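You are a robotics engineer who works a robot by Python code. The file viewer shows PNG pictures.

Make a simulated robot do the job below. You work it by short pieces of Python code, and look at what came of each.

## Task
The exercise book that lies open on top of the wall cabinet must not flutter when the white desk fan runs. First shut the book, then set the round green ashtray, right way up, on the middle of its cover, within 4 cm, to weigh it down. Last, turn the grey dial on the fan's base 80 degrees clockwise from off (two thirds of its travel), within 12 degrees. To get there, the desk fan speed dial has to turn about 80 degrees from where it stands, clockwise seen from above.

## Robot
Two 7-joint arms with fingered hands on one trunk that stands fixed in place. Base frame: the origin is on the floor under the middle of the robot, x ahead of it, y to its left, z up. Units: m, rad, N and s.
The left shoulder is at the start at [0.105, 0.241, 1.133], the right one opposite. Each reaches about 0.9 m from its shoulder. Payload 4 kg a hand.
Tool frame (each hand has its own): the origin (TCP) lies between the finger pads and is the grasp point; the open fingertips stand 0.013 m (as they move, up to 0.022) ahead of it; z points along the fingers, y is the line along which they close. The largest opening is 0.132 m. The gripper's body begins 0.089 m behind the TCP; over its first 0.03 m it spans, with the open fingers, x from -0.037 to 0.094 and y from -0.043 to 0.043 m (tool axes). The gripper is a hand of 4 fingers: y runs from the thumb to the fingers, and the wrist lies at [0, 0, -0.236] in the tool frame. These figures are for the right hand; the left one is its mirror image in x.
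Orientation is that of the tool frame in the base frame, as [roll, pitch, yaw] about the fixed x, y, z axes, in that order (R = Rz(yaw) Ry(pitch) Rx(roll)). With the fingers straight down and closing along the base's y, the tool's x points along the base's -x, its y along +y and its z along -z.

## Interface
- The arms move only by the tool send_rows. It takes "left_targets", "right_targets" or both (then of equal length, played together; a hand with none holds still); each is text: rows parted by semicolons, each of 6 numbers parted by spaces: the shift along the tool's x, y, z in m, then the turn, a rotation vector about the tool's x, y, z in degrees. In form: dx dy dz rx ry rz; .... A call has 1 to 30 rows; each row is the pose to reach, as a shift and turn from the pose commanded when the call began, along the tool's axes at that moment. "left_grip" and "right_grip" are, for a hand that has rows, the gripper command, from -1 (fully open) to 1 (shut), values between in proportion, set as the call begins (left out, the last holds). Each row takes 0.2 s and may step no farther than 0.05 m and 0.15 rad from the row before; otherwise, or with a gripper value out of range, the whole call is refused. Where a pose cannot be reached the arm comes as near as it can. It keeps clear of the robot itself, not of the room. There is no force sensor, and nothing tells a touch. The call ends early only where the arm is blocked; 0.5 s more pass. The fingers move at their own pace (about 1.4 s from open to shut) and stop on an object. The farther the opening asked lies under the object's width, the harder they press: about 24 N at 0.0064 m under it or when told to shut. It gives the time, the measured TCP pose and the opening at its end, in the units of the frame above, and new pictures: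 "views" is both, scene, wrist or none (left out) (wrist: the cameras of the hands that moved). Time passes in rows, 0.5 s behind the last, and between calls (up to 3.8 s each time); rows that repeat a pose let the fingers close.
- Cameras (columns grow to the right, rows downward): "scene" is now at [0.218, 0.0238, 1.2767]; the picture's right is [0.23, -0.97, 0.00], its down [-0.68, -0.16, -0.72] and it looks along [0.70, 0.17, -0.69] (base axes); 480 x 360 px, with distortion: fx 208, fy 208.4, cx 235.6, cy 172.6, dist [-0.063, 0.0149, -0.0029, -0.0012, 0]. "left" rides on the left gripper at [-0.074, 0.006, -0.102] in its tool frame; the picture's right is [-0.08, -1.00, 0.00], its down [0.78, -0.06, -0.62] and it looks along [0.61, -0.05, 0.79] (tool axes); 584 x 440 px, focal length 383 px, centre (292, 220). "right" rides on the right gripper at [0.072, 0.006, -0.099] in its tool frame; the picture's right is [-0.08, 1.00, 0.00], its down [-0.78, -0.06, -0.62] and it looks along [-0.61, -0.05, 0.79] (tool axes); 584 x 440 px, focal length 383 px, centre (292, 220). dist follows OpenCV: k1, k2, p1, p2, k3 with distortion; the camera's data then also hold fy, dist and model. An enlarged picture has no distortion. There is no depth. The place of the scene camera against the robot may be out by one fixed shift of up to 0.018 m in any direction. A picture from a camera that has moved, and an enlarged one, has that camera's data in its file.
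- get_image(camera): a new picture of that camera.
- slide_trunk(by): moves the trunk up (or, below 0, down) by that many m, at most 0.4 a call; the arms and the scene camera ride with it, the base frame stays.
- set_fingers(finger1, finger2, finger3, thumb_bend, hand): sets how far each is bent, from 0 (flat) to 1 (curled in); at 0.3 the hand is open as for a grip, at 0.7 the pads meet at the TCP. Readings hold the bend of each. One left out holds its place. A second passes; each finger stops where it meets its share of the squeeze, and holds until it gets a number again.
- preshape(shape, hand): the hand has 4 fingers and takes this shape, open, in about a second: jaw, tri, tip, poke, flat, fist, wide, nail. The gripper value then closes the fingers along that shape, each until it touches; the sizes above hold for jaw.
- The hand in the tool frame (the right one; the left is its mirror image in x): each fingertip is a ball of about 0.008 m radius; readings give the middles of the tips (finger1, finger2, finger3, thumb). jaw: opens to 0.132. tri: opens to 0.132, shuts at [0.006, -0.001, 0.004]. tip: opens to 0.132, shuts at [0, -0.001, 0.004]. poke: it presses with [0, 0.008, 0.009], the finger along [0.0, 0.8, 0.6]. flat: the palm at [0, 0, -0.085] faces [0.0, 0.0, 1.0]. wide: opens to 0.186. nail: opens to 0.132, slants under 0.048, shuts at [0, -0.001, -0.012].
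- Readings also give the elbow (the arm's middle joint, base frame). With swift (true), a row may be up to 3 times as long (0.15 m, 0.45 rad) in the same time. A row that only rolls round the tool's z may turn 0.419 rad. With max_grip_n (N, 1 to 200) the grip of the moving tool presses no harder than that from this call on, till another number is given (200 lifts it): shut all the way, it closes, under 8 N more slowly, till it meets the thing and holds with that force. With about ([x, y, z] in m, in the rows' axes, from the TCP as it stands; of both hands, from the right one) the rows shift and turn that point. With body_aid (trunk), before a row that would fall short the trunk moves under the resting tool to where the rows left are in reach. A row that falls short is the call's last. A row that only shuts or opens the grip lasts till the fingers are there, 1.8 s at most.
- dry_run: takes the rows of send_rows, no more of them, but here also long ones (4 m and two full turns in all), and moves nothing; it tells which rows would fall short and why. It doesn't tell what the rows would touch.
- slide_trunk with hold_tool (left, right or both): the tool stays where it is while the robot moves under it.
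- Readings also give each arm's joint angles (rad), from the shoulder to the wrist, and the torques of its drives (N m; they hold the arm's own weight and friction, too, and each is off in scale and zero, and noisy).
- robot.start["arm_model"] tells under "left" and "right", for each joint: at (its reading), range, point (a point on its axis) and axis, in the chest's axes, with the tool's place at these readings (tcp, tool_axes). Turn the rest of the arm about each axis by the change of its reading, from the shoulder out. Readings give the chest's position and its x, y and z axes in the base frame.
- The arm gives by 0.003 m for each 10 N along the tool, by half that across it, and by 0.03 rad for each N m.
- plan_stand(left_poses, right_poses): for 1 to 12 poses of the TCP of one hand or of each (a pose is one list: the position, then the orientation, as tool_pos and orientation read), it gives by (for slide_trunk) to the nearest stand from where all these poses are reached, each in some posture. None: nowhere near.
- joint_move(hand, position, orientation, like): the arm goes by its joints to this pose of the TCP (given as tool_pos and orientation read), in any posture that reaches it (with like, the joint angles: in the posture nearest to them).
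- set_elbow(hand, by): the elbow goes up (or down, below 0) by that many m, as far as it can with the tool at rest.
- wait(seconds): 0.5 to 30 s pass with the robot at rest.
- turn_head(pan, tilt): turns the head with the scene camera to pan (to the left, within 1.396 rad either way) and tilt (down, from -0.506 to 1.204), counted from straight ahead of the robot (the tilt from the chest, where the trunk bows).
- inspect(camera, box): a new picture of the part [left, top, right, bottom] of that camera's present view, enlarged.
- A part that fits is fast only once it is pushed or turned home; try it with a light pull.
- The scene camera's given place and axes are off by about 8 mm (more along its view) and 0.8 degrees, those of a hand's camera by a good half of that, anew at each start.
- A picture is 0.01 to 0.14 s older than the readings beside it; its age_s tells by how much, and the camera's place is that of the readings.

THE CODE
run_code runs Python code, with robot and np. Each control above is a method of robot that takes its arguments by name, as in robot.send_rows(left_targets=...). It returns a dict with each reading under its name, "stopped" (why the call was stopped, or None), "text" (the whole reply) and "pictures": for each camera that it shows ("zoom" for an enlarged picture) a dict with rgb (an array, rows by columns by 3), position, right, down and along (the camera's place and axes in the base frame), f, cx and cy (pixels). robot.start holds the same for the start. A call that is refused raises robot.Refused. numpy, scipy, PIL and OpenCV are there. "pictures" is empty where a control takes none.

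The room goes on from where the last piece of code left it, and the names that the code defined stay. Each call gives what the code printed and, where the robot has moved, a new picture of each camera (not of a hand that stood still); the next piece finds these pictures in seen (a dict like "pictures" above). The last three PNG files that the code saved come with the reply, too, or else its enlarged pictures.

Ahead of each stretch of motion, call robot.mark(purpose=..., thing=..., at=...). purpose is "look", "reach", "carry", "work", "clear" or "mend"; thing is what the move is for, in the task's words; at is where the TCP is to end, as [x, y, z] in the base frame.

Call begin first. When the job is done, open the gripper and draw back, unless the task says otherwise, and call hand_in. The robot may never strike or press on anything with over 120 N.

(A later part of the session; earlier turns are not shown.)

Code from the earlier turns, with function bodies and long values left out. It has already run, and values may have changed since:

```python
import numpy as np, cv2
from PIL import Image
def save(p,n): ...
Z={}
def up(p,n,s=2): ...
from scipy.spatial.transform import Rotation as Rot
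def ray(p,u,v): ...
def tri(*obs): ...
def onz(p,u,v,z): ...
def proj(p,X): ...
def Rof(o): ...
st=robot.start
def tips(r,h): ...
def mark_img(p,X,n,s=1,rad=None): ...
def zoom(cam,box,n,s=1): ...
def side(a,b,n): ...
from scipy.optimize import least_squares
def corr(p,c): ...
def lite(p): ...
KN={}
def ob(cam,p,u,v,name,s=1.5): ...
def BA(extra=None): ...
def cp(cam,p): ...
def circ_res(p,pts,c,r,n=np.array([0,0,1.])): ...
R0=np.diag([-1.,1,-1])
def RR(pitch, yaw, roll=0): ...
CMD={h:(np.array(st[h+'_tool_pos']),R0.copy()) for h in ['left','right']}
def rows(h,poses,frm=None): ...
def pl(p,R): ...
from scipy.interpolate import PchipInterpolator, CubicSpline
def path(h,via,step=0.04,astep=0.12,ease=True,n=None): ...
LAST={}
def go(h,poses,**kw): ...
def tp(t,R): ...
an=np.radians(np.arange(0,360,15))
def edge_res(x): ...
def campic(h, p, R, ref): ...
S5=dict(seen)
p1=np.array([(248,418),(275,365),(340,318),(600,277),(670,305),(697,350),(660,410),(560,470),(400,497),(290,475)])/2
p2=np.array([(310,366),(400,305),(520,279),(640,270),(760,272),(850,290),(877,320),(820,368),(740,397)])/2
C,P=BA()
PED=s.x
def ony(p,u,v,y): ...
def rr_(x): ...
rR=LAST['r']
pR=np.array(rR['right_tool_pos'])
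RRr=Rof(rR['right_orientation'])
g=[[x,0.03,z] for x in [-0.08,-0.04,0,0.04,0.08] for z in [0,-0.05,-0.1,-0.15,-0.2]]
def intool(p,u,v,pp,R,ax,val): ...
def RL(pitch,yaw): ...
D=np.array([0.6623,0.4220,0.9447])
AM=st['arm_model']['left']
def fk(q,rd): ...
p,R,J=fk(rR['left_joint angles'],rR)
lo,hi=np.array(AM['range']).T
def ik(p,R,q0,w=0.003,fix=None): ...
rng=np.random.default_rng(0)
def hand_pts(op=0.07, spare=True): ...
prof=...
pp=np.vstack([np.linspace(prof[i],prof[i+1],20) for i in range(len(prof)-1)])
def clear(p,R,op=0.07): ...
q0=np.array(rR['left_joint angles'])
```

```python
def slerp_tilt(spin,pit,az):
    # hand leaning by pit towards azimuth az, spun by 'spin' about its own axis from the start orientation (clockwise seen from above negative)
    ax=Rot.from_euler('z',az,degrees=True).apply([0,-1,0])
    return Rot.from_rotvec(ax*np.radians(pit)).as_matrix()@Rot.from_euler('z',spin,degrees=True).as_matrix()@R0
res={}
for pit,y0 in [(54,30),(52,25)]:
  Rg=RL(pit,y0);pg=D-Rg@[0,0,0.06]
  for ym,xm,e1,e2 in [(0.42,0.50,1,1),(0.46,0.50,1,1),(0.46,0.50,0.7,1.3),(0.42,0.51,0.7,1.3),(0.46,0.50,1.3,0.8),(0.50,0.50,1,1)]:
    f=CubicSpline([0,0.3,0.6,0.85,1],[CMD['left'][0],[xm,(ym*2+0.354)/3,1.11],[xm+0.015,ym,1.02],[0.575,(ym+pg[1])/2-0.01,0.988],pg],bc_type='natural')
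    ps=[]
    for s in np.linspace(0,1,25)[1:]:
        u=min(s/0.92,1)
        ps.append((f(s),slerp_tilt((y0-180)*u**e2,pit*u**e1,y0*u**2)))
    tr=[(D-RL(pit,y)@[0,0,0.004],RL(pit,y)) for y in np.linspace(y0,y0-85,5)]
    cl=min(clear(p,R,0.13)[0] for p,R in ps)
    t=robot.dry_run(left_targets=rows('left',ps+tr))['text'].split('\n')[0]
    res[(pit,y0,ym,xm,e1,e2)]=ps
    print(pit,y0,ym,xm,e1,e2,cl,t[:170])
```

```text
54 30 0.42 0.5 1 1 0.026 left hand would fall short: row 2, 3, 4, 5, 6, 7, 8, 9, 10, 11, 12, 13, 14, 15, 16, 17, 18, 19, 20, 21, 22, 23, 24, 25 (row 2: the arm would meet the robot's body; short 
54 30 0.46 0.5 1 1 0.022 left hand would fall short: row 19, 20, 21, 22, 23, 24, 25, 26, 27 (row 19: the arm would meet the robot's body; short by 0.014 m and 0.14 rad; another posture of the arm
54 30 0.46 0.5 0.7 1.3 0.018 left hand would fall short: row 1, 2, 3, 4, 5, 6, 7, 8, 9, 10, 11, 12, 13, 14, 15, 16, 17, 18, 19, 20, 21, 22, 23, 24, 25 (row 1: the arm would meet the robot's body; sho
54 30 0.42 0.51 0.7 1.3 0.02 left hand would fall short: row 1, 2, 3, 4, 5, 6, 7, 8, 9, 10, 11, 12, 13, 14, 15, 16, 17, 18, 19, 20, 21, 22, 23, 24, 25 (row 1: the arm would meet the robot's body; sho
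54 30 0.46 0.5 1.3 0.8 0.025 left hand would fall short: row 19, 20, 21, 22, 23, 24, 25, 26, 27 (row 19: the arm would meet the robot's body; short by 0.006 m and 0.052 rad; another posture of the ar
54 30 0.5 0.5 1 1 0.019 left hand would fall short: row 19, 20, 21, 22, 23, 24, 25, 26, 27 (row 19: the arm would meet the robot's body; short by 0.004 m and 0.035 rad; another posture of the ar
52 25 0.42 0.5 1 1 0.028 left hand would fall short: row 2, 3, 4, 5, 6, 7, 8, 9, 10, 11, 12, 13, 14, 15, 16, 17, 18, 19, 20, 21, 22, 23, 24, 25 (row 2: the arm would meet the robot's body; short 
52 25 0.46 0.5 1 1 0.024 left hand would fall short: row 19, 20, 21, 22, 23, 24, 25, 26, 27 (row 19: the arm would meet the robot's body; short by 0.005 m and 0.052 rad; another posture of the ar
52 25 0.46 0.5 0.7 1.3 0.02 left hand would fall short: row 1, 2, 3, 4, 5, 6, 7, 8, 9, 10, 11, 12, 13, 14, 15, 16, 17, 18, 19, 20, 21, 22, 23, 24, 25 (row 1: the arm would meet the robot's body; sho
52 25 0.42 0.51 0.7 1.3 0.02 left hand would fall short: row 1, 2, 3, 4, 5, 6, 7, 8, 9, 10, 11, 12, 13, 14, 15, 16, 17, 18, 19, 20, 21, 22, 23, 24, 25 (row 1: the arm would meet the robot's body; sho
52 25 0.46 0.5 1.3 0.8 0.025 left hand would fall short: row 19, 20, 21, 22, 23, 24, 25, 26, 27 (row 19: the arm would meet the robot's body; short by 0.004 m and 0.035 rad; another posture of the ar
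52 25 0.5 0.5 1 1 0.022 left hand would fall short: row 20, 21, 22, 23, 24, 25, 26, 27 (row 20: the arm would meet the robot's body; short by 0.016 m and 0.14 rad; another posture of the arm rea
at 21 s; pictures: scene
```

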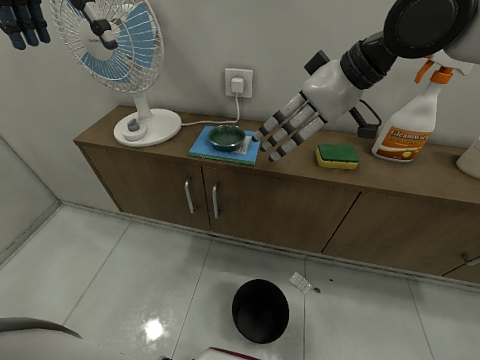

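```python
def ik_el(p,R,q0,j3):
    def f(q):
        a,B,_=fk(q,rR)
        return np.r_[a-p,0.3*Rot.from_matrix(B@R.T).as_rotvec(),0.05*(q[2]-j3)]
    s=least_squares(f,np.clip(q0,lo+.01,hi-.01),bounds=(lo,hi));return s.x,np.linalg.norm(s.fun[:6])
out=[]
for pg,pit,yaw in [(D-RL(54,35)@[0,0,0.07],54,35),(np.array([0.56,0.38,1.0]),54,25),(np.array([0.54,0.40,1.0]),50,10),(np.array([0.52,0.38,1.0]),40,15),(np.array([0.50,0.42,1.02]),30,0)]:
  for j3 in [0.2,0.6,1.0,1.5]:
    for seed in [[2.2,1,j3,2,-2.2,-1.2,0],[2.2,1,j3,2,0.9,1.2,-2.9]]:
        q1,e=ik_el(pg,RL(pit,yaw),np.array(seed),j3)
        if e>0.001: continue
        js=[fk(q0+(q1-q0)*s,rR) for s in np.linspace(0,1,21)]
        cl=np.array([clear(p,R,0.13) for p,R,_ in js]).min(0);Pp=np.array([j[0] for j in js])
        print(pg.round(2),pit,yaw,q1.round(2),'elb',js[-1][2][3].round(2),'cl',cl,'xmin %.2f xmax %.2f ymin %.2f ymax %.2f zmin %.2f len %.2f'%(Pp[:,0].min(),Pp[:,0].max(),Pp[:,1].min(),Pp[:,1].max(),Pp[:,2].min(),np.linalg.norm(np.diff(Pp,axis=0),axis=1).sum()))
```

```text
[0.62 0.39 0.99] 54 35 [ 2.77  0.52  0.2   2.19 -2.28 -0.98  0.77] elb [0.3  0.41 1.37] cl [0.011 0.028 0.044] xmin 0.42 xmax 0.62 ymin 0.35 ymax 0.53 zmin 0.99 len 0.51
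[0.62 0.39 0.99] 54 35 [ 2.77  0.52  0.2   2.19  0.86  0.98 -2.37] elb [0.3  0.41 1.37] cl [-0.013 -0.029  0.031] xmin 0.52 xmax 0.67 ymin 0.35 ymax 0.39 zmin 0.98 len 0.31
[0.62 0.39 0.99] 54 35 [ 2.56  0.91  0.6   2.19 -2.34 -1.32  0.44] elb [0.28 0.5  1.27] cl [ 0.033  0.054 -0.002] xmin 0.41 xmax 0.62 ymin 0.35 ymax 0.49 zmin 0.94 len 0.52
[0.62 0.39 0.99] 54 35 [ 2.56  0.91  0.6   2.19  0.8   1.32 -2.7 ] elb [0.28 0.5  1.27] cl [-0.012 -0.017 -0.011] xmin 0.52 xmax 0.68 ymin 0.32 ymax 0.39 zmin 0.95 len 0.40
[0.62 0.39 0.99] 54 35 [ 2.25  1.07  1.    2.19 -2.42 -1.49  0.25] elb [0.28 0.53 1.2 ] cl [ 0.015  0.078 -0.012] xmin 0.41 xmax 0.62 ymin 0.35 ymax 0.44 zmin 0.90 len 0.55
[0.62 0.39 0.99] 54 35 [ 2.25  1.07  1.    2.19  0.72  1.49 -2.89] elb [0.28 0.53 1.2 ] cl [-0.012  0.004 -0.012] xmin 0.52 xmax 0.69 ymin 0.25 ymax 0.39 zmin 0.91 len 0.54
[0.62 0.39 0.99] 54 35 [ 1.83  1.14  1.5   2.19 -2.51 -1.63  0.09] elb [0.28 0.54 1.14] cl [ 0.005  0.078 -0.012] xmin 0.40 xmax 0.62 ymin 0.33 ymax 0.39 zmin 0.85 len 0.63
[0.56 0.38 1.  ] 54 25 [ 2.94  0.84  0.2   2.43 -2.43 -1.1   0.53] elb [0.23 0.49 1.33] cl [0.047 0.096 0.052] xmin 0.37 xmax 0.56 ymin 0.35 ymax 0.54 zmin 0.98 len 0.57
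[0.56 0.38 1.  ] 54 25 [ 2.94  0.84  0.2   2.43  0.71  1.1  -2.61] elb [0.23 0.49 1.33] cl [-0.012 -0.004  0.042] xmin 0.52 xmax 0.62 ymin 0.35 ymax 0.39 zmin 0.98 len 0.31
[0.56 0.38 1.  ] 54 25 [ 2.68  1.18  0.6   2.43 -2.43 -1.35  0.22] elb [0.22 0.55 1.23] cl [0.042 0.102 0.031] xmin 0.37 xmax 0.56 ymin 0.35 ymax 0.49 zmin 0.93 len 0.57
[0.56 0.38 1.  ] 54 25 [ 2.68  1.18  0.6   2.43  0.71  1.35 -2.92] elb [0.22 0.55 1.23] cl [-0.013 -0.003  0.007] xmin 0.52 xmax 0.64 ymin 0.31 ymax 0.38 zmin 0.95 len 0.41
[0.56 0.38 1.  ] 54 25 [ 2.34  1.29  1.    2.43 -2.46 -1.46  0.09] elb [0.22 0.56 1.18] cl [0.029 0.1   0.019] xmin 0.37 xmax 0.56 ymin 0.35 ymax 0.43 zmin 0.89 len 0.59
[0.56 0.38 1.  ] 54 25 [ 1.88  1.33  1.5   2.43 -2.49 -1.54 -0.02] elb [0.22 0.57 1.14] cl [0.014 0.092 0.023] xmin 0.37 xmax 0.56 ymin 0.33 ymax 0.38 zmin 0.85 len 0.66
[0.54 0.4  1.  ] 50 10 [ 2.85  1.6   0.6   2.43 -2.29 -1.22 -0.43] elb [0.13 0.59 1.13] cl [0.043 0.102 0.059] xmin 0.37 xmax 0.54 ymin 0.35 ymax 0.46 zmin 0.90 len 0.57
[0.54 0.4  1.  ] 50 10 [ 2.44  1.59  1.    2.43 -2.29 -1.2  -0.42] elb [0.13 0.59 1.13] cl [0.034 0.102 0.053] xmin 0.38 xmax 0.54 ymin 0.35 ymax 0.41 zmin 0.87 len 0.59
[0.54 0.4  1.  ] 50 10 [ 1.94  1.59  1.5   2.43 -2.29 -1.2  -0.42] elb [0.13 0.59 1.13] cl [0.015 0.091 0.052] xmin 0.37 xmax 0.54 ymin 0.30 ymax 0.40 zmin 0.84 len 0.68
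[0.52 0.38 1.  ] 40 15 [ 2.88  1.41  0.6   2.42 -2.05 -1.31 -0.27] elb [0.16 0.58 1.19] cl [0.043 0.102 0.074] xmin 0.37 xmax 0.52 ymin 0.35 ymax 0.44 zmin 0.93 len 0.50
[0.52 0.38 1.  ] 40 15 [ 2.51  1.46  1.    2.42 -2.06 -1.37 -0.31] elb [0.16 0.58 1.16] cl [0.036 0.102 0.07 ] xmin 0.37 xmax 0.52 ymin 0.35 ymax 0.39 zmin 0.91 len 0.52
[0.52 0.38 1.  ] 40 15 [ 2.04  1.47  1.5   2.42 -2.08 -1.42 -0.34] elb [0.17 0.58 1.15] cl [0.016 0.093 0.072] xmin 0.36 xmax 0.52 ymin 0.30 ymax 0.38 zmin 0.88 len 0.59
[0.5  0.42 1.02] 30 0 [ 2.69  1.61  1.    2.24 -1.7  -1.43 -0.92] elb [0.13 0.59 1.13] cl [0.038 0.102 0.108] xmin 0.39 xmax 0.52 ymin 0.35 ymax 0.42 zmin 0.95 len 0.43
[0.5  0.42 1.02] 30 0 [ 2.18  1.6   1.5   2.24 -1.69 -1.41 -0.92] elb [0.12 0.59 1.14] cl [0.013 0.088 0.097] xmin 0.39 xmax 0.52 ymin 0.29 ymax 0.42 zmin 0.92 len 0.53
at 21 s; pictures: none, as the robot has not moved
```

```python
PIT,Y0=53,34
Rg=RL(PIT,Y0)
for dist,dz in [(0.11,0),(0.12,-0.01),(0.10,-0.005)]:
  pg=D-Rg@[0,0,dist]+[0,0,dz]
  for j3 in [0.4,0.55,0.7]:
    q1,e=ik_el(pg,Rg,np.array([2.6,1,j3,2.3,-2.3,-1.3,0.3]),j3)
    js=[fk(q0+(q1-q0)*s,rR) for s in np.linspace(0,1,31)]
    cl=np.array([clear(p,R,0.13) for p,R,_ in js]).min(0);Pp=np.array([j[0] for j in js])
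    a,b=Pp[0],Pp[-1];u=(b-a)/np.linalg.norm(b-a);dev=np.linalg.norm((Pp-a)-np.outer(np.clip((Pp-a)@u,0,np.linalg.norm(b-a)),u),axis=1).max()
    print(pg.round(3),q1.round(2),'cl',cl,'sink %.3f dev %.3f'%(pg[2]-Pp[:,2].min(),dev))
q=q1
for y in np.linspace(Y0,Y0-84,8):
    q,e=ik(D-RL(PIT,y)@[0,0,0.005],RL(PIT,y),q);print(round(y),q.round(2),round(e,4),fk(q,rR)[2][3].round(2))
```

```text
[0.589 0.373 1.011] [ 2.8   0.75  0.4   2.29 -2.22 -1.2   0.55] cl [0.04  0.067 0.048] sink 0.026 dev 0.203
[0.589 0.373 1.011] [ 2.7   0.88  0.55  2.29 -2.25 -1.32  0.45] cl [0.041 0.078 0.03 ] sink 0.044 dev 0.203
[0.589 0.373 1.011] [ 2.59  0.97  0.7   2.29 -2.28 -1.42  0.37] cl [0.037 0.089 0.019] sink 0.061 dev 0.202
[0.583 0.368 1.007] [ 2.79  0.74  0.4   2.31 -2.23 -1.22  0.58] cl [0.043 0.074 0.046] sink 0.024 dev 0.204
[0.583 0.368 1.007] [ 2.7   0.87  0.55  2.31 -2.25 -1.34  0.48] cl [0.041 0.084 0.029] sink 0.042 dev 0.204
[0.583 0.368 1.007] [ 2.58  0.97  0.7   2.31 -2.28 -1.43  0.4 ] cl [0.038 0.096 0.022] sink 0.059 dev 0.202
[0.596 0.377 1.   ] [ 2.76  0.76  0.4   2.26 -2.25 -1.2   0.56] cl [0.041 0.061 0.038] sink 0.024 dev 0.204
[0.596 0.377 1.   ] [ 2.66  0.89  0.55  2.26 -2.28 -1.31  0.45] cl [0.04  0.071 0.019] sink 0.042 dev 0.203
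[0.596 0.377 1.   ] [ 2.55  0.98  0.7   2.26 -2.31 -1.4   0.37] cl [0.034 0.083 0.009] sink 0.059 dev 0.202
34 [ 2.39  0.94  0.66  2.01 -2.42 -1.2   0.35] 0.0 [0.3  0.51 1.23]
22 [ 2.46  1.07  0.61  2.05 -2.51 -1.01  0.17] 0.0 [0.26 0.53 1.22]
10 [ 2.53  1.18  0.54  2.04 -2.52 -0.79 -0.06] 0.0 [0.23 0.55 1.21]
-2 [ 2.65  1.24  0.41  1.99 -2.41 -0.53 -0.35] 0.0001 [0.21 0.56 1.21]
-14 [ 2.82  1.08  0.08  1.89 -2.33 -0.13 -0.43] 0.0001 [0.22 0.54 1.26]
-26 [ 2.79  0.94 -0.05  1.76 -2.42  0.24 -0.38] 0.0 [0.24 0.52 1.29]
-38 [ 2.7   0.88 -0.07  1.59 -2.52  0.54 -0.36] 0.0 [0.26 0.51 1.28]
-50 [ 2.58  0.85 -0.03  1.4  -2.6   0.83 -0.38] 0.0 [0.29 0.5  1.27]
at 21 s; pictures: none, as the robot has not moved
```

```python
import itertools,time
PIT,Y0=50,34
t0=time.time();out=[]
for x,y,z,(pit,yaw),j3 in itertools.product([0.50,0.54,0.57],[0.36,0.41],[0.96,1.0],[(35,10),(42,20),(50,25)],[0.7,1.0]):
    pg=np.array([x,y,z]);q1,e=ik_el(pg,RL(pit,yaw),np.array([2.5,1.2,j3,2.3,-2.2,-1.3,0.]),j3)
    if e>0.001 or q1[3]>2.45: continue
    js=[fk(q0+(q1-q0)*s,rR) for s in np.linspace(0,1,17)];Pp=np.array([j[0] for j in js])
    a,b=Pp[0],Pp[-1];u=(b-a)/np.linalg.norm(b-a);dev=np.linalg.norm((Pp-a)-np.outer(np.clip((Pp-a)@u,0,np.linalg.norm(b-a)),u),axis=1).max()
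    sink=z-Pp[:,2].min()
    if dev>0.195 or sink>0.047: continue
    cl=np.array([clear(p,R,0.13) for p,R,_ in js]).min(0)
    print(pg,pit,yaw,q1.round(2),'elb',js[-1][2][3].round(2),'cl',cl,'sink %.3f dev %.3f len %.2f'%(sink,dev,np.linalg.norm(np.diff(Pp,axis=0),axis=1).sum()))
print(time.time()-t0)
```

```text
3.7468607425689697
at 21 s; pictures: none, as the robot has not moved
```

```python
out=[]
for x,y,z,(pit,yaw),j3 in itertools.product([0.46,0.50,0.54,0.57],[0.34,0.40,0.45],[0.96,1.0,1.04],[(15,-10),(25,0),(35,10),(42,20),(50,25)],[0.4,0.7,1.0]):
    pg=np.array([x,y,z]);q1,e=ik_el(pg,RL(pit,yaw),np.array([2.5,1.2,j3,2.3,-2.0,-1.3,-0.3]),j3)
    if e>0.001 or q1[3]>2.47 or q1[0]>2.92: continue
    js=[fk(q0+(q1-q0)*s,rR) for s in np.linspace(0,1,13)];Pp=np.array([j[0] for j in js])
    a,b=Pp[0],Pp[-1];u=(b-a)/np.linalg.norm(b-a);dev=np.linalg.norm((Pp-a)-np.outer(np.clip((Pp-a)@u,0,np.linalg.norm(b-a)),u),axis=1).max()
    sink=z-Pp[:,2].min()
    if dev>0.19 or sink>0.045: continue
    cl=np.array([clear(p,R,0.13) for p,R,_ in js]).min(0)
    if cl.min()<0.025: continue
    L=np.linalg.norm(np.diff(Pp,axis=0),axis=1).sum()+np.linalg.norm(pg-D)
    out.append((L,'%s %d %d %s elb %s cl %s sink %.3f dev %.3f total %.2f'%(pg,pit,yaw,q1.round(2),js[-1][2][3].round(2),cl,sink,dev,L)))
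for o in sorted(out)[:45]: print(o[1])
```

```text
[0.57 0.45 1.  ] 15 -10 [ 2.9   1.09  0.4   1.75 -1.21 -1.14 -1.38] elb [0.2  0.54 1.27] cl [0.031 0.102 0.088] sink 0.009 dev 0.079 total 0.41
[0.57 0.4  1.  ] 15 -10 [ 2.89  0.99  0.4   1.84 -1.19 -1.07 -1.26] elb [0.22 0.52 1.29] cl [0.031 0.102 0.08 ] sink 0.014 dev 0.087 total 0.41
[0.57 0.45 0.96] 15 -10 [ 2.82  1.12  0.4   1.78 -1.28 -1.07 -1.35] elb [0.21 0.55 1.25] cl [0.036 0.101 0.05 ] sink 0.006 dev 0.081 total 0.43
[0.57 0.45 1.04] 15 -10 [ 2.79  1.18  0.7   1.71 -1.29 -1.36 -1.36] elb [0.21 0.55 1.25] cl [0.028 0.087 0.092] sink 0.028 dev 0.095 total 0.43
[0.57 0.4  1.04] 15 -10 [ 2.78  1.1   0.7   1.8  -1.26 -1.3  -1.23] elb [0.22 0.54 1.26] cl [0.03  0.091 0.084] sink 0.034 dev 0.096 total 0.43
[0.57 0.4  0.96] 15 -10 [ 2.81  1.02  0.4   1.87 -1.27 -1.   -1.22] elb [0.23 0.53 1.28] cl [0.036 0.101 0.049] sink 0.009 dev 0.092 total 0.44
[0.57 0.34 1.  ] 15 -10 [ 2.87  0.84  0.4   1.91 -1.13 -0.96 -1.13] elb [0.24 0.49 1.33] cl [0.037 0.102 0.075] sink 0.016 dev 0.098 total 0.45
[0.54 0.45 1.04] 15 -10 [ 2.86  1.28  0.7   1.81 -1.34 -1.43 -1.32] elb [0.18 0.56 1.22] cl [0.038 0.098 0.099] sink 0.028 dev 0.096 total 0.46
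[0.54 0.4  1.04] 15 -10 [ 2.85  1.19  0.7   1.9  -1.31 -1.36 -1.18] elb [0.2  0.55 1.25] cl [0.038 0.101 0.092] sink 0.035 dev 0.093 total 0.46
[0.57 0.34 1.04] 15 -10 [ 2.77  0.98  0.7   1.87 -1.22 -1.22 -1.08] elb [0.24 0.52 1.29] cl [0.033 0.097 0.078] sink 0.039 dev 0.101 total 0.46
[0.54 0.45 1.  ] 15 -10 [ 2.78  1.32  0.7   1.86 -1.41 -1.36 -1.3 ] elb [0.18 0.57 1.21] cl [0.032 0.097 0.078] sink 0.022 dev 0.096 total 0.47
[0.54 0.4  1.  ] 15 -10 [ 2.77  1.23  0.7   1.95 -1.39 -1.3  -1.15] elb [0.2  0.56 1.23] cl [0.033 0.099 0.074] sink 0.029 dev 0.096 total 0.47
[0.54 0.45 0.96] 15 -10 [ 2.91  1.25  0.4   1.88 -1.38 -1.17 -1.3 ] elb [0.18 0.56 1.23] cl [0.04  0.102 0.068] sink 0.007 dev 0.089 total 0.47
[0.57 0.34 1.  ] 15 -10 [ 2.69  1.01  0.7   1.91 -1.31 -1.16 -1.04] elb [0.25 0.52 1.27] cl [0.026 0.095 0.052] sink 0.032 dev 0.105 total 0.48
[0.57 0.34 0.96] 15 -10 [ 2.79  0.86  0.4   1.94 -1.22 -0.89 -1.07] elb [0.25 0.49 1.31] cl [0.035 0.102 0.042] sink 0.011 dev 0.105 total 0.48
[0.54 0.4  0.96] 15 -10 [ 2.88  1.13  0.4   1.97 -1.36 -1.08 -1.16] elb [0.2  0.55 1.26] cl [0.039 0.102 0.064] sink 0.012 dev 0.098 total 0.48
[0.54 0.34 1.04] 15 -10 [ 2.83  1.06  0.7   1.98 -1.26 -1.27 -1.03] elb [0.22 0.53 1.28] cl [0.037 0.102 0.086] sink 0.040 dev 0.096 total 0.49
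[0.57 0.45 1.  ] 25 0 [ 2.77  1.35  0.7   1.92 -1.57 -1.22 -1.05] elb [0.18 0.57 1.2 ] cl [0.035 0.101 0.054] sink 0.040 dev 0.116 total 0.49
[0.54 0.45 0.96] 15 -10 [ 2.7   1.35  0.7   1.88 -1.47 -1.29 -1.28] elb [0.18 0.57 1.19] cl [0.028 0.095 0.06 ] sink 0.018 dev 0.095 total 0.49
[0.57 0.45 0.96] 25 0 [ 2.91  1.28  0.4   1.95 -1.58 -1.03 -1.01] elb [0.18 0.57 1.22] cl [0.039 0.102 0.044] sink 0.020 dev 0.114 total 0.49
[0.54 0.4  0.96] 15 -10 [ 2.68  1.26  0.7   1.97 -1.46 -1.23 -1.13] elb [0.2  0.56 1.21] cl [0.028 0.097 0.062] sink 0.024 dev 0.099 total 0.50
[0.57 0.4  0.96] 25 0 [ 2.87  1.15  0.4   2.03 -1.59 -0.96 -0.84] elb [0.2  0.55 1.25] cl [0.038 0.102 0.037] sink 0.024 dev 0.128 total 0.50
[0.54 0.34 1.  ] 15 -10 [ 2.75  1.09  0.7   2.02 -1.35 -1.21 -0.99] elb [0.22 0.54 1.26] cl [0.036 0.102 0.068] sink 0.034 dev 0.103 total 0.50
[0.57 0.45 0.96] 25 0 [ 2.68  1.37  0.7   1.95 -1.65 -1.15 -1.02] elb [0.18 0.57 1.18] cl [0.03  0.098 0.033] sink 0.034 dev 0.116 total 0.51
[0.5  0.45 1.  ] 15 -10 [ 2.89  1.47  0.7   1.99 -1.47 -1.49 -1.26] elb [0.15 0.58 1.17] cl [0.041 0.102 0.105] sink 0.020 dev 0.094 total 0.51
[0.54 0.34 0.96] 15 -10 [ 2.85  0.95  0.4   2.05 -1.31 -0.95 -0.99] elb [0.23 0.51 1.3 ] cl [0.038 0.102 0.055] sink 0.014 dev 0.111 total 0.51
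[0.57 0.4  0.96] 25 0 [ 2.65  1.27  0.7   2.03 -1.67 -1.11 -0.85] elb [0.2  0.56 1.21] cl [0.031 0.1   0.033] sink 0.040 dev 0.125 total 0.52
[0.5 0.4 1. ] 15 -10 [ 2.85  1.37  0.7   2.08 -1.44 -1.41 -1.11] elb [0.17 0.57 1.2 ] cl [0.04  0.102 0.104] sink 0.028 dev 0.091 total 0.52
[0.54 0.45 1.  ] 25 0 [ 2.85  1.46  0.7   2.02 -1.62 -1.32 -1.03] elb [0.15 0.58 1.17] cl [0.039 0.102 0.074] sink 0.040 dev 0.116 total 0.52
[0.5  0.34 1.04] 15 -10 [ 2.91  1.17  0.7   2.12 -1.3  -1.34 -0.96] elb [0.19 0.55 1.26] cl [0.04  0.102 0.108] sink 0.039 dev 0.087 total 0.52
[0.54 0.34 0.96] 15 -10 [ 2.65  1.12  0.7   2.05 -1.45 -1.15 -0.95] elb [0.23 0.54 1.24] cl [0.029 0.099 0.06 ] sink 0.028 dev 0.109 total 0.53
[0.5  0.45 1.04] 15 -10 [ 2.7   1.45  1.    1.94 -1.43 -1.6  -1.26] elb [0.16 0.58 1.18] cl [0.026 0.092 0.101] sink 0.040 dev 0.118 total 0.53
[0.5  0.45 0.96] 15 -10 [ 2.79  1.5   0.7   2.02 -1.54 -1.41 -1.25] elb [0.15 0.58 1.16] cl [0.039 0.102 0.096] sink 0.017 dev 0.096 total 0.54
[0.54 0.45 0.96] 25 0 [ 2.74  1.49  0.7   2.04 -1.7  -1.24 -1.01] elb [0.15 0.58 1.16] cl [0.036 0.102 0.059] sink 0.035 dev 0.116 total 0.54
[0.57 0.34 0.96] 25 0 [ 2.83  0.95  0.4   2.1  -1.59 -0.84 -0.62] elb [0.23 0.51 1.3 ] cl [0.037 0.102 0.03 ] sink 0.024 dev 0.144 total 0.54
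[0.5  0.34 1.  ] 15 -10 [ 2.82  1.21  0.7   2.16 -1.4  -1.29 -0.93] elb [0.2  0.56 1.24] cl [0.039 0.102 0.1  ] sink 0.034 dev 0.095 total 0.54
[0.5  0.4  0.96] 15 -10 [ 2.75  1.4   0.7   2.11 -1.53 -1.34 -1.09] elb [0.17 0.58 1.18] cl [0.038 0.102 0.1  ] sink 0.024 dev 0.096 total 0.54
[0.5 0.4 1. ] 15 -10 [ 2.59  1.41  1.    2.08 -1.48 -1.48 -1.1 ] elb [0.17 0.58 1.18] cl [0.025 0.095 0.101] sink 0.041 dev 0.105 total 0.55
[0.54 0.4  0.96] 25 0 [ 2.71  1.38  0.7   2.13 -1.71 -1.19 -0.83] elb [0.17 0.58 1.18] cl [0.036 0.102 0.06 ] sink 0.042 dev 0.123 total 0.55
[0.57 0.34 0.96] 25 0 [ 2.63  1.12  0.7   2.1  -1.68 -1.05 -0.63] elb [0.23 0.54 1.24] cl [0.031 0.101 0.029] sink 0.043 dev 0.140 total 0.56
[0.46 0.4  1.04] 15 -10 [ 2.77  1.48  1.    2.16 -1.4  -1.63 -1.07] elb [0.15 0.58 1.17] cl [0.039 0.102 0.13 ] sink 0.040 dev 0.096 total 0.56
[0.46 0.45 1.04] 15 -10 [ 2.79  1.57  1.    2.06 -1.44 -1.7  -1.23] elb [0.13 0.58 1.15] cl [0.037 0.102 0.128] sink 0.033 dev 0.110 total 0.57
[0.5 0.4 1. ] 25 0 [ 2.9   1.5   0.7   2.23 -1.66 -1.39 -0.85] elb [0.14 0.58 1.16] cl [0.042 0.102 0.108] sink 0.045 dev 0.112 total 0.57
[0.5  0.34 0.96] 15 -10 [ 2.71  1.24  0.7   2.19 -1.5  -1.23 -0.89] elb [0.2  0.56 1.22] cl [0.037 0.102 0.099] sink 0.029 dev 0.105 total 0.58
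[0.57 0.4  0.96] 35 10 [ 2.87  1.23  0.4   2.19 -1.96 -0.99 -0.41] elb [0.19 0.56 1.23] cl [0.041 0.102 0.025] sink 0.040 dev 0.167 total 0.58
at 21 s; pictures: none, as the robot has not moved
```

```python
pg=np.array([0.53,0.40,0.99]);Rm_=RL(22,-3)
q1,e=ik_el(pg,Rm_,np.array([2.75,1.3,0.7,2.05,-1.55,-1.3,-1.0]),0.7)
js=[fk(q0+(q1-q0)*s,rR) for s in np.linspace(0,1,31)];Pp=np.array([j[0] for j in js])
cl=np.array([clear(p,R,0.13) for p,R,_ in js]).min(0);print(q1.round(2),e,cl,pg[2]-Pp[:,2].min())
if cl.min()>0.03 and pg[2]-Pp[:,2].min()<0.042:
    robot.mark(purpose='reach',thing='grey dial on the fan',at=[float(v) for v in D])
    r=robot.joint_move(hand='left',position=[float(v) for v in pg],orientation=pl(pg,Rm_)[3:],like=[float(v) for v in q1])
    print(r['text'])
    if r['stopped'] is None:
        r=robot.preshape(shape='tip',hand='left');print(r['left_fingertips'],r['left_bend'],r['left_opening'],r['left_tool_pos'],r['left_orientation'],r['time'])
        CMD['left']=(pg,Rm_)
```

```text
[ 2.8   1.36  0.7   2.1  -1.58 -1.28 -0.94] 7.125096939246204e-13 [0.038 0.102 0.078] 0.039794904244861984
time: 24.4
left_tool_pos: [0.5303, 0.3999, 0.9897]
left_orientation: [3.138, -0.382, -0.052]
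left_opening: 0.1319
left_shape: jaw
left_bend: [0.3, 0.3, 0.3, 0.3]
left_fingertips: [[-0.0232, 0.0735, 0.0058], [0.0002, 0.0741, 0.0054], [0.0233, 0.074, 0.0053], [0.0005, -0.0769, 0.0042]]
left_joint angles: [2.789, 1.381, 0.738, 2.101, -1.573, -1.302, -0.949]
left_joint torques: [8.57, -10.6, 8.16, -1.73, 0.06, 0.53, -0.13]
left_elbow: [0.1743, 0.5745, 1.1875]
right_tool_pos: [0.5894, -0.0014, 1.0413]
right_orientation: [-3.138, 0.608, -1.991]
right_opening: 0.132
right_shape: jaw
right_bend: [0.3, 0.3, 0.3, 0.27]
right_fingertips: [[0.0233, 0.074, 0.0056], [-0.0007, 0.0738, 0.0041], [-0.0228, 0.0738, 0.0055], [-0.0007, -0.0756, 0.0037]]
right_joint angles: [2.086, 0.6, 1.513, 1.815, -1.36, -1.009, -1.496]
right_joint torques: [13.85, -2.0, 5.59, -1.22, 0.12, 0.82, 0.15]
right_elbow: [0.3954, -0.41, 1.2149]
trunk travel left (down, up): [-0.148, 0.203]
chest position: [0.0881, 0.0, 1.1329]
chest axes: [[0.9746, 0.0001, -0.2239], [0.0, 1.0, 0.0001], [0.2239, 0.0, 0.9746]]
head pan, tilt: [0.234, 0.766]
[[-0.0228, 0.1009, -0.0103], [0.0002, 0.0741, 0.0054], [0.0234, 0.1006, -0.0111], [0.0005, -0.0769, 0.0042]] [0.03, 0.3, 0.03, 0.26] 0.1319 [0.5301, 0.3998, 0.9898] [3.136, -0.38, -0.052] 25.3
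at 25 s; pictures: scene, left
```

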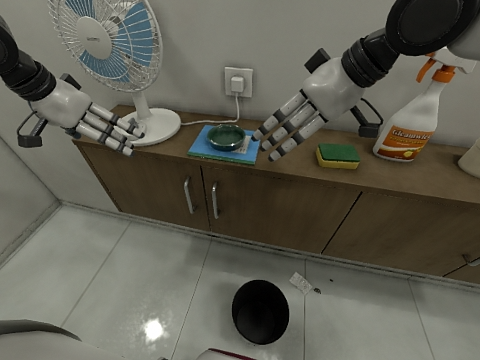

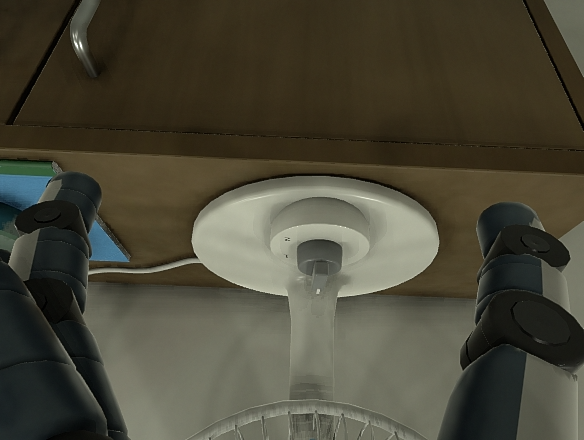

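```python
S6=dict(seen);rL=r
zoom('left',[250,190,390,310],'ld')
mark_img(cp('left',Z['ld']),np.array([P[n] for n in ['n0','n1','n2','pt','pb']]+[PED[:3]+PED[3]*np.array([np.cos(a),np.sin(a),0]) for a in an]),'a.png',2)
```

```text
at 25 s; pictures: a.png
```

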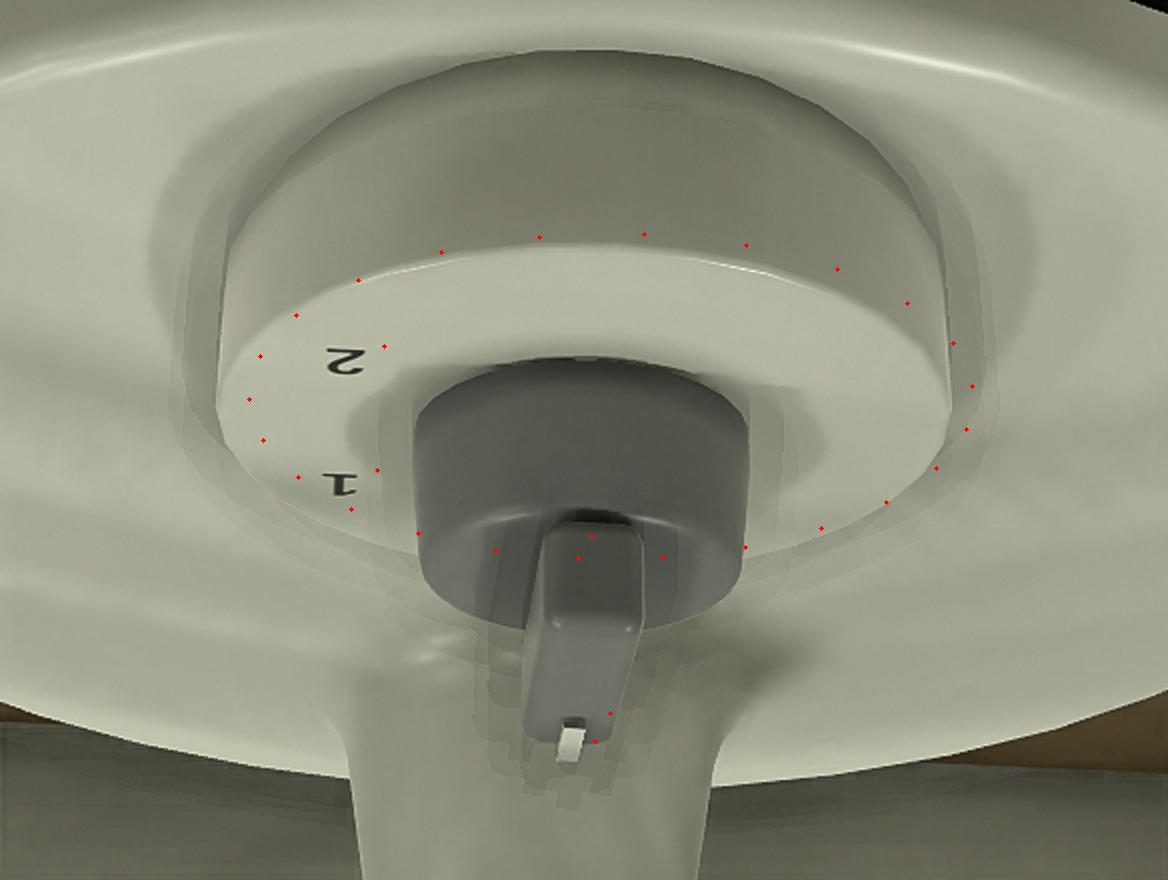

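```python
for n,(u,v) in {'n1':(340,485),'n2':(345,361),'pt':(568,762),'pb':(572,730)}.items(): ob('left',Z['ld'],u/2,v/2,n,2)
C,P=BA()
pd_=cp('scene',Z['dial']);prd=cp('right',Z['rd']);pld=cp('left',Z['ld'])
p3=np.array([(216,412),(260,332),(400,271),(590,243),(770,271),(900,340),(951,415),(900,497),(780,549),(260,488),(380,546)])/2
s=least_squares(lambda x:circ_res(pd_,p1,x[:3],x[3])+circ_res(prd,p2,x[:3],x[3])+circ_res(pld,p3,x[:3],x[3]),[.665,.42,.93,.035]);print('ped',s.x.round(4),s.fun.round(4));PED=s.x
s=least_squares(lambda x:circ_res(pld,p3,x[:3],PED[3]),[.665,.42,.93]);print('ped left only',s.x.round(4))
p4=np.array([(420,565),(470,522),(670,522),(743,570),(700,614),(480,616)])/2
s=least_squares(lambda x:circ_res(pld,p4,np.r_[x[:2],PED[2]+0.015],x[2]),[.665,.42,.016]);print('knob top',s.x.round(4))
for k in ['n0','n1','n2','pt','pb']: print(k,np.degrees(np.arctan2(P[k][1]-PED[1],P[k][0]-PED[0])).round(1))
a,b=onz(pld,593/2,626/2,0.9625),onz(pld,568/2,760/2,0.9635);print(a,b,np.degrees(np.arctan2(*(b-a)[1::-1])))
```

```text
cost 25.569146339798632
scene [0.0077 0.0096 0.0102 0.0004 0.009  0.0025]
right [ 0.0017  0.0013 -0.0136 -0.0085 -0.002  -0.015 ]
left [ 0.0003 -0.0034 -0.005   0.004   0.0024 -0.005 ]
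A [0.6425 0.4313 1.1674] [0.0027 0.0034 0.0014]
bFR [0.7683 0.0583 0.9089] [0.0034 0.0012 0.0032]
bNR [0.6198 0.0571 0.9083] [0.0025 0.0012 0.0035]
cL [0.4736 0.2399 0.9022] [0.0008 0.0007 0.0012]
cR [0.4727 0.0578 0.9022] [0.0009 0.0007 0.0009]
cabBL [0.8512 0.6224 0.9003] [0.0036 0.0042 0.0025]
cabFL [0.6139 0.6213 0.8993] [0.0022 0.006  0.0026]
f1 [ 0.6329 -0.2868  0.0023] [0.0024 0.0022 0.0029]
f2 [ 0.6885 -0.3299  0.002 ] [0.0025 0.0023 0.0029]
f3 [ 0.6962 -0.1968  0.0021] [0.0024 0.0022 0.0029]
f4 [ 0.6716 -0.3552  0.0039] [0.0025 0.0024 0.0029]
gap [ 0.6129 -0.2135  0.8795] [0.0027 0.0021 0.0036]
gapb [ 0.6168 -0.2186  0.5251] [0.0038 0.0031 0.0098]
kFR [0.7715 0.058  0.907 ] [0.0019 0.0009 0.0015]
n0 [0.6886 0.4204 0.9373] [0.0012 0.0014 0.0011]
n1 [0.6748 0.3971 0.9373] [0.001  0.0007 0.0008]
n2 [0.6483 0.3973 0.9371] [0.0009 0.0007 0.0008]
pb [0.6671 0.4198 0.9648] [0.0011 0.0007 0.0008]
plug [0.825  0.1488 0.987 ] [0.0021 0.0013 0.0012]
pt [0.676  0.42   0.9645] [0.0011 0.0007 0.0008]
rimmark [0.687  0.2863 1.1659] [0.0015 0.0015 0.0008]
sock [0.8417 0.1075 0.9817] [0.0027 0.0012 0.0014]
[]
ped [0.6615 0.4198 0.9365 0.0348] [-0.0002 -0.0002 -0.     -0.0009 -0.0006  0.0004 -0.      0.0006 -0.0003
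 -0.0005 -0.0002  0.0006  0.0003 -0.0007 -0.0004  0.     -0.0004 -0.0007
  0.0009  0.0001  0.0001 -0.0002  0.0011  0.0004 -0.0005  0.0005  0.0006
  0.0002  0.0002  0.0001]
ped left only [0.6598 0.4198 0.9373]
knob top [0.6614 0.42   0.0148]
n0 1.2
n1 -59.5
n2 -120.4
pt 0.7
pb -0.3
[0.6472 0.42   0.9625] [0.6789 0.4203 0.9635] 0.5422151649463952
at 25 s; pictures: none, as the robot has not moved
```

```python
D=np.array([0.6613,0.4199,0.9477]);TIP=np.array([0,-0.001,0.0047])
PIT,Y0=50,34
def dp(y,back=0,pit=None):
    R=RL(pit or PIT,y);return (D-R@(TIP+[0,0,back]),R)
via=[(np.array([0.585,0.388,0.995]),RL(40,22)),dp(Y0,0.04),dp(Y0,0.0)]
ps=path('left',via,step=0.022,astep=0.11)
print([clear(p,R,0.13 if i<3 else 0.06).tolist() for i,(p,R) in enumerate(ps)])
tr=[dp(y) for y in np.linspace(Y0,Y0-84,13)[1:]]
d=robot.dry_run(left_targets=rows('left',ps+tr))['text'];print(len(ps),d)
if d.startswith('every row'):
    robot.mark(purpose='reach',thing='grey dial on the fan',at=[float(v) for v in ps[-1][0]])
    r=go('left',ps,left_grip=0.17)
    print(r['left_fingertips'],r['left_elbow']);print(tips(r,'left').round(4))
    zoom('left',[190,110,410,290],'ld2');up(Z['ld2'],'a.png',2)
    zoom('right',[330,180,450,270],'rd2');up(Z['rd2'],'b.png',2)
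```

```text
[[0.086, 0.157, 0.103], [0.085, 0.157, 0.096], [0.082, 0.155, 0.089], [0.077, 0.133, 0.086], [0.07, 0.117, 0.079], [0.055, 0.101, 0.074], [0.042, 0.083, 0.068], [0.033, 0.063, 0.053], [0.027, 0.044, 0.038], [0.024, 0.028, 0.021], [0.023, 0.022, 0.013]]
11 every row is in reach
left fingertips at the last pose, as now bent (base frame): [[0.566, 0.375, 0.94], [0.604, 0.372, 0.947], [0.585, 0.352, 0.975], [0.718, 0.469, 0.948]]
t 27.9 stopped None pos [0.6589, 0.4168, 0.9519] err [ 0.     -0.0003  0.0012] [-0.16 -0.2  -0.2 ] open 0.0546 joints [2.395, 1.004, 0.77, 2.011, -2.342, -1.232, 0.227] chest [0.0907, -0.0005, 1.1287]
[[-0.0231, 0.1034, -0.0121], [-0.0003, 0.0351, 0.0049], [0.0227, 0.1029, -0.0122], [-0.0006, -0.0372, 0.0044]] [0.2891, 0.5197, 1.2195]
[[0.6964 0.3174 0.9424]
 [0.6814 0.3896 0.9487]
 [0.7204 0.3343 0.9776]
 [0.6407 0.4494 0.9485]]
at 28 s; pictures: scene, left, a.png, b.png
```

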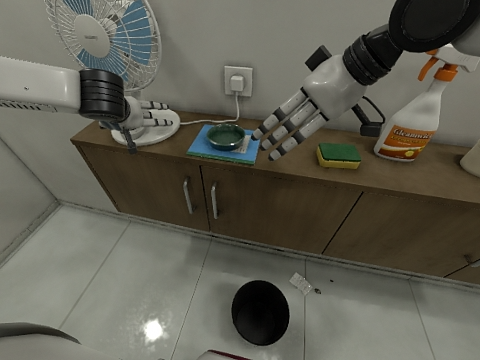

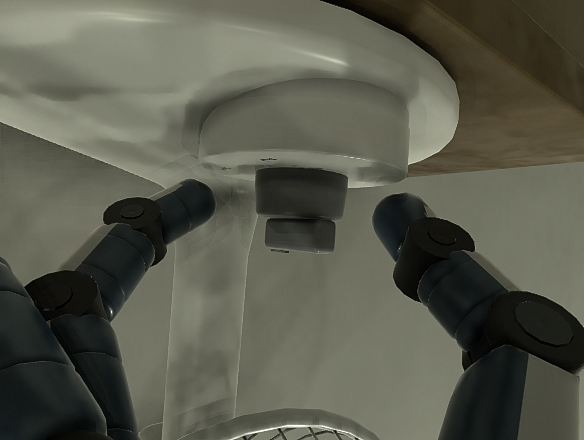

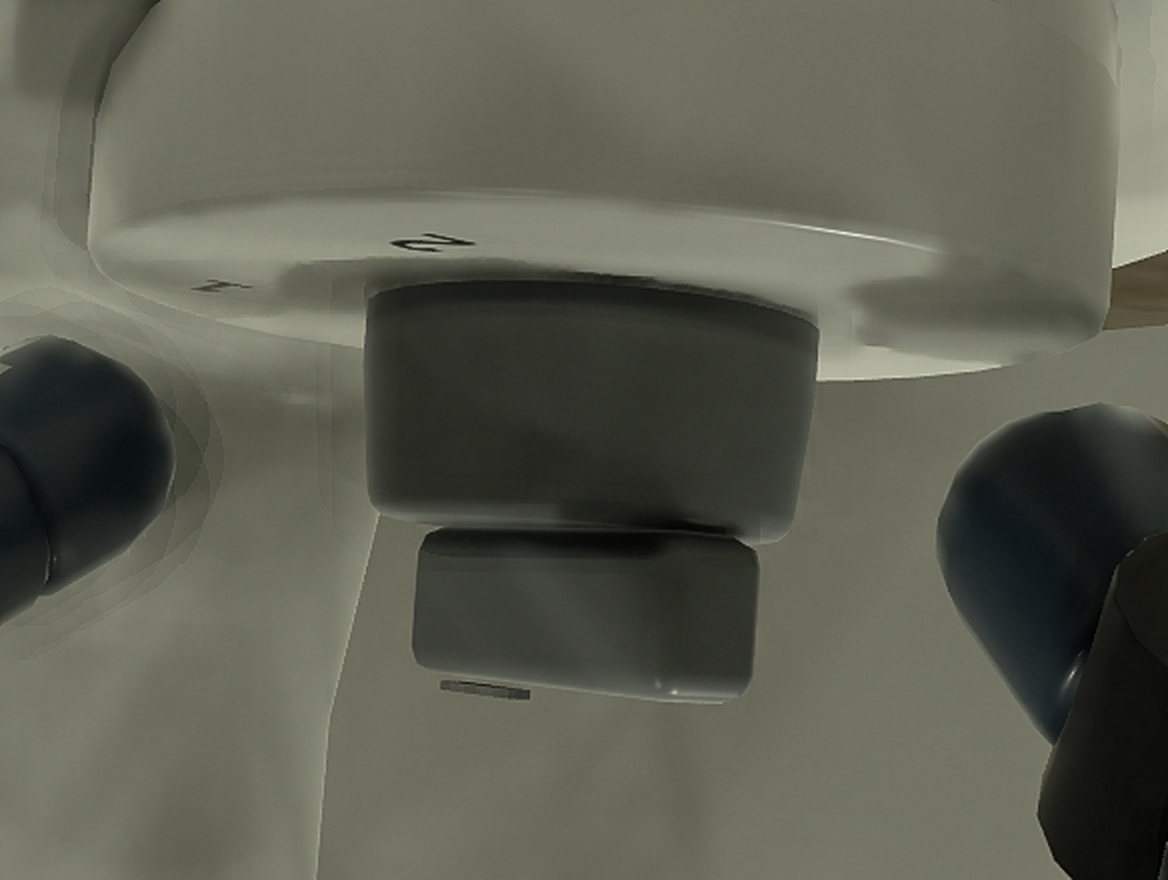

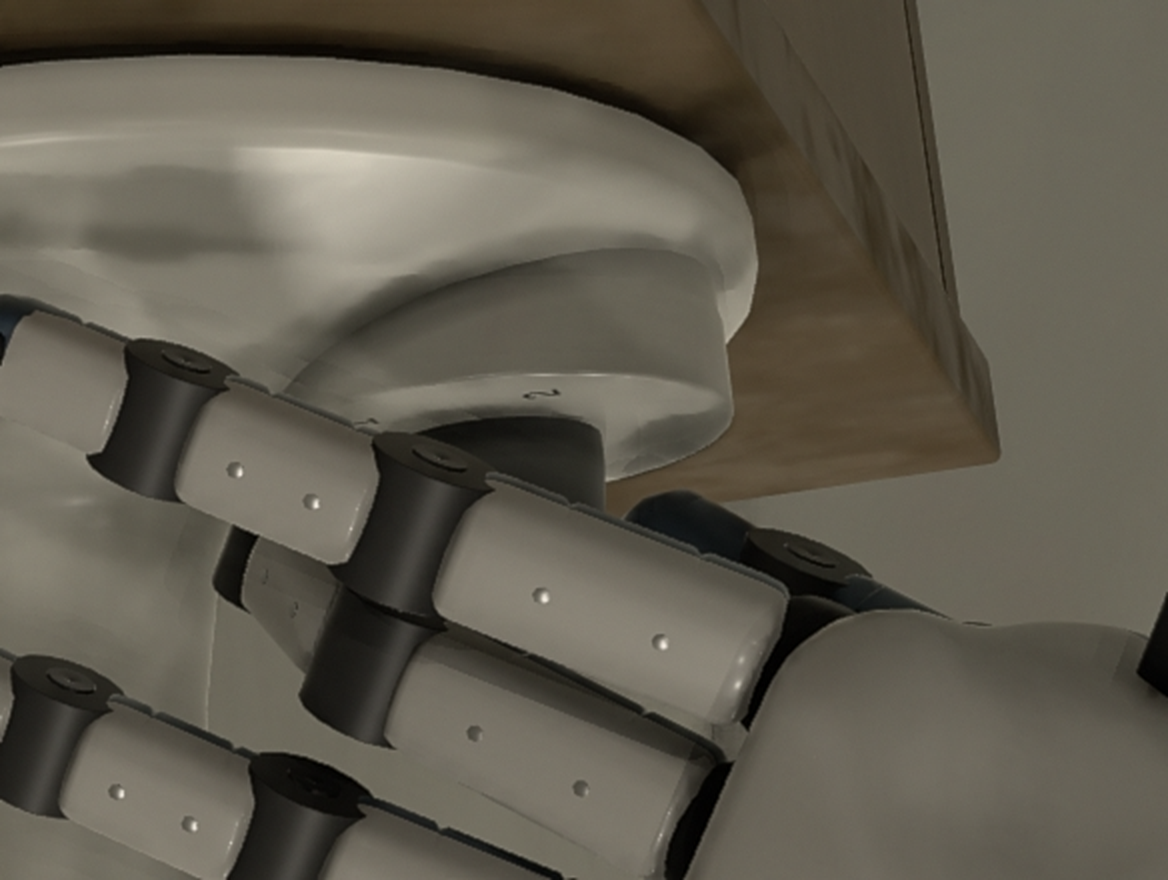

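```python
S7=dict(seen);r7=r
pl2=cp('left',Z['ld2'])
T=tips(r7,'left')
mark_img(pl2,np.array([P[n] for n in ['n1','n2','pt','pb']]+[T[1],T[3]]+[np.array([D[0]+0.016*np.cos(a),D[1]+0.016*np.sin(a),z]) for a in an for z in [0.9367,0.952]]),'a.png',2)
im=np.array(Image.open('a.png'))
for t in [T[1],T[3]]:
    u,v=proj(pl2,t)[0];cv2.circle(im,(int(u*2),int(v*2)),int(2*pl2['f']*0.008/((t-pl2['position'])@pl2['along'])),(255,255,0),1)
Image.fromarray(im).save('a.png')
for n,(u,v) in {'n1':(221,286),'n2':(433,243),'pt':(443,686),'pb':(527,695)}.items(): print(n,proj(pl2,P[n])[0]*2,(u,v))
```

```text
n1 [176.04594294 285.1916369 ] (221, 286)
n2 [377.22915907 238.13982143] (433, 243)
pt [412.17077309 681.47615715] (443, 686)
pb [474.78726857 693.9175136 ] (527, 695)
at 28 s; pictures: a.png
```

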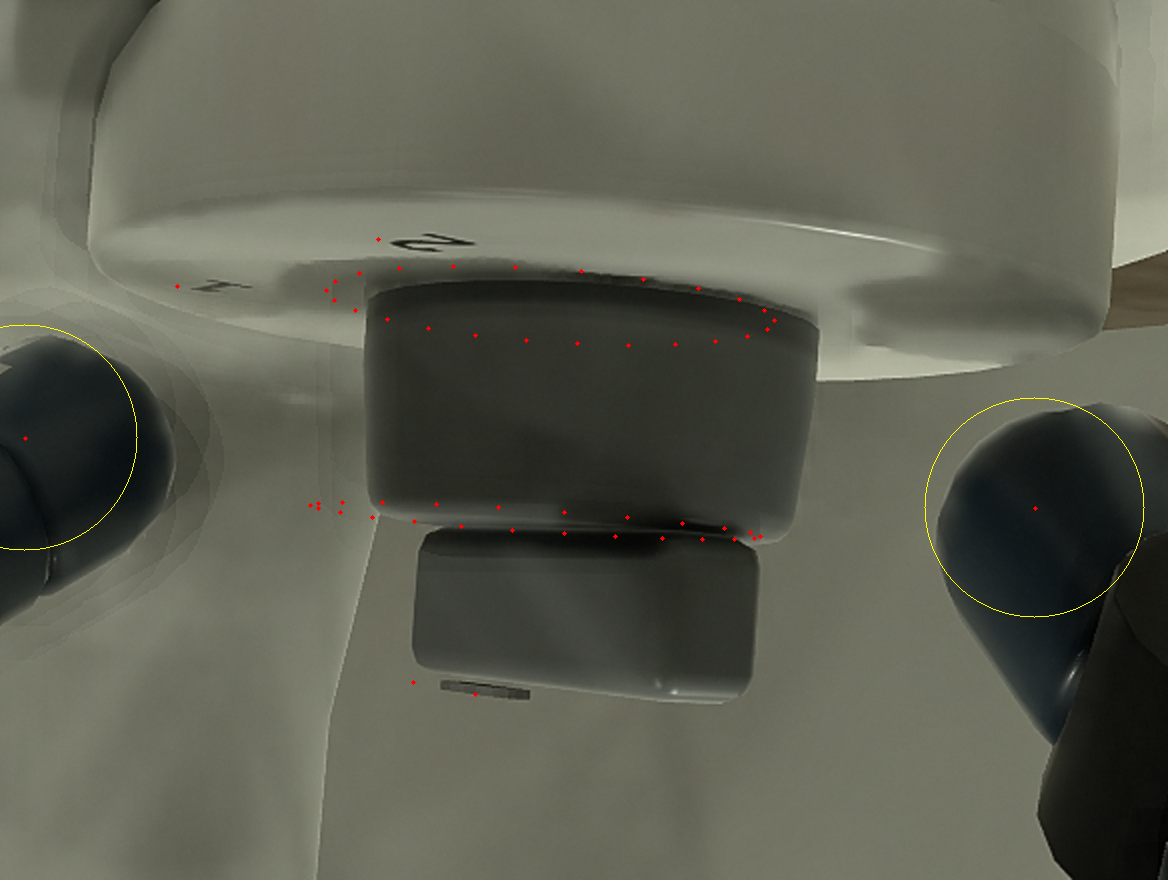

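```python
KN['T1']=T[1];KN['T3']=T[3]
ob('left',Z['ld2'],62/2,448/2,'T1',4);ob('left',Z['ld2'],1047/2,515/2,'T3',4)
for n,(u,v) in {'n1':(221,286),'n2':(433,243),'pt':(446,686),'pb':(524,695)}.items(): ob('left',Z['ld2'],u/2,v/2,n,2.5)
C,P=BA()
pd_=cp('scene',Z['dial']);prd=cp('right',Z['rd']);pld=cp('left',Z['ld']);pl2=cp('left',Z['ld2'])
s=least_squares(lambda x:circ_res(pd_,p1,x[:3],x[3])+circ_res(prd,p2,x[:3],x[3])+circ_res(pld,p3,x[:3],x[3]),[.665,.42,.93,.035]);print('ped',s.x.round(4),np.abs(s.fun).max());PED=s.x
print(proj(pl2,np.array([PED[:3],PED[:3]+[0,0,0.015],T[1],T[3]]))*2)
print('tips mid',(T[1]+T[3])/2)
for y in [-60]:
    print(robot.dry_run(left_targets=rows('left',[dp(y) for y in np.linspace(Y0,y,14)[1:]]))['text'])
```

```text
cost 44.89177568179325
scene [ 0.0107  0.0082  0.0119 -0.0012  0.0031 -0.0017]
right [ 0.0016  0.0009 -0.0131 -0.0093  0.0015 -0.0175]
left [-0.0031 -0.0034 -0.0049  0.0054  0.0118 -0.0082]
A [0.6401 0.4299 1.1671] [0.0025 0.0034 0.0013]
bFR [0.7676 0.0599 0.9096] [0.0034 0.001  0.0032]
bNR [0.6185 0.0576 0.9104] [0.0024 0.0011 0.0035]
cL [0.4746 0.2397 0.9013] [0.0007 0.0007 0.0011]
cR [0.475  0.0576 0.9028] [0.0007 0.0007 0.0008]
cabBL [0.8483 0.6238 0.9001] [0.0034 0.0042 0.0023]
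cabFL [0.6113 0.6211 0.8993] [0.002  0.006  0.0025]
f1 [ 0.6352 -0.2845  0.0023] [0.002  0.002  0.0029]
f2 [ 0.6909 -0.3273  0.0021] [0.0021 0.0021 0.0029]
f3 [ 0.6979 -0.1943  0.0021] [0.0021 0.0019 0.0029]
f4 [ 0.6741 -0.3527  0.004 ] [0.0021 0.0021 0.0029]
gap [ 0.6124 -0.2105  0.8828] [0.0026 0.002  0.0035]
gapb [ 0.6171 -0.2159  0.5296] [0.0037 0.0029 0.0097]
kFR [0.7707 0.0589 0.9074] [0.0019 0.0008 0.0014]
n0 [0.6866 0.4203 0.9376] [0.0009 0.0013 0.0008]
n1 [0.6727 0.3968 0.9376] [0.0007 0.0005 0.0004]
n2 [0.6461 0.3967 0.9376] [0.0006 0.0005 0.0004]
pb [0.6648 0.4193 0.9649] [0.0007 0.0005 0.0004]
plug [0.8247 0.1504 0.9868] [0.0021 0.0011 0.0011]
pt [0.6738 0.4193 0.9647] [0.0007 0.0005 0.0004]
rimmark [0.6849 0.2857 1.1656] [0.0014 0.0014 0.0007]
sock [0.8416 0.1092 0.9814] [0.0027 0.001  0.0014]
[('scene', 'R3', [1.9, -0.6]), ('left', 'T3', [1.9, -0.3]), ('left', 'pb', [-1.6, 1.1])]
ped [0.6595 0.4191 0.9368 0.0347] 0.0009466675261711049
[[ 586.52687536  310.5720176 ]
 [ 571.43916776  521.46900982]
 [  53.60558928  439.19236176]
 [1062.27139797  512.86353702]]
tips mid [0.66104709 0.41948404 0.94856631]
every row is in reach
left fingertips at the last pose, as now bent (base frame): [[0.557, 0.392, 0.941], [0.63, 0.402, 0.947], [0.572, 0.366, 0.976], [0.692, 0.438, 0.948]]
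at 28 s; pictures: scene
```

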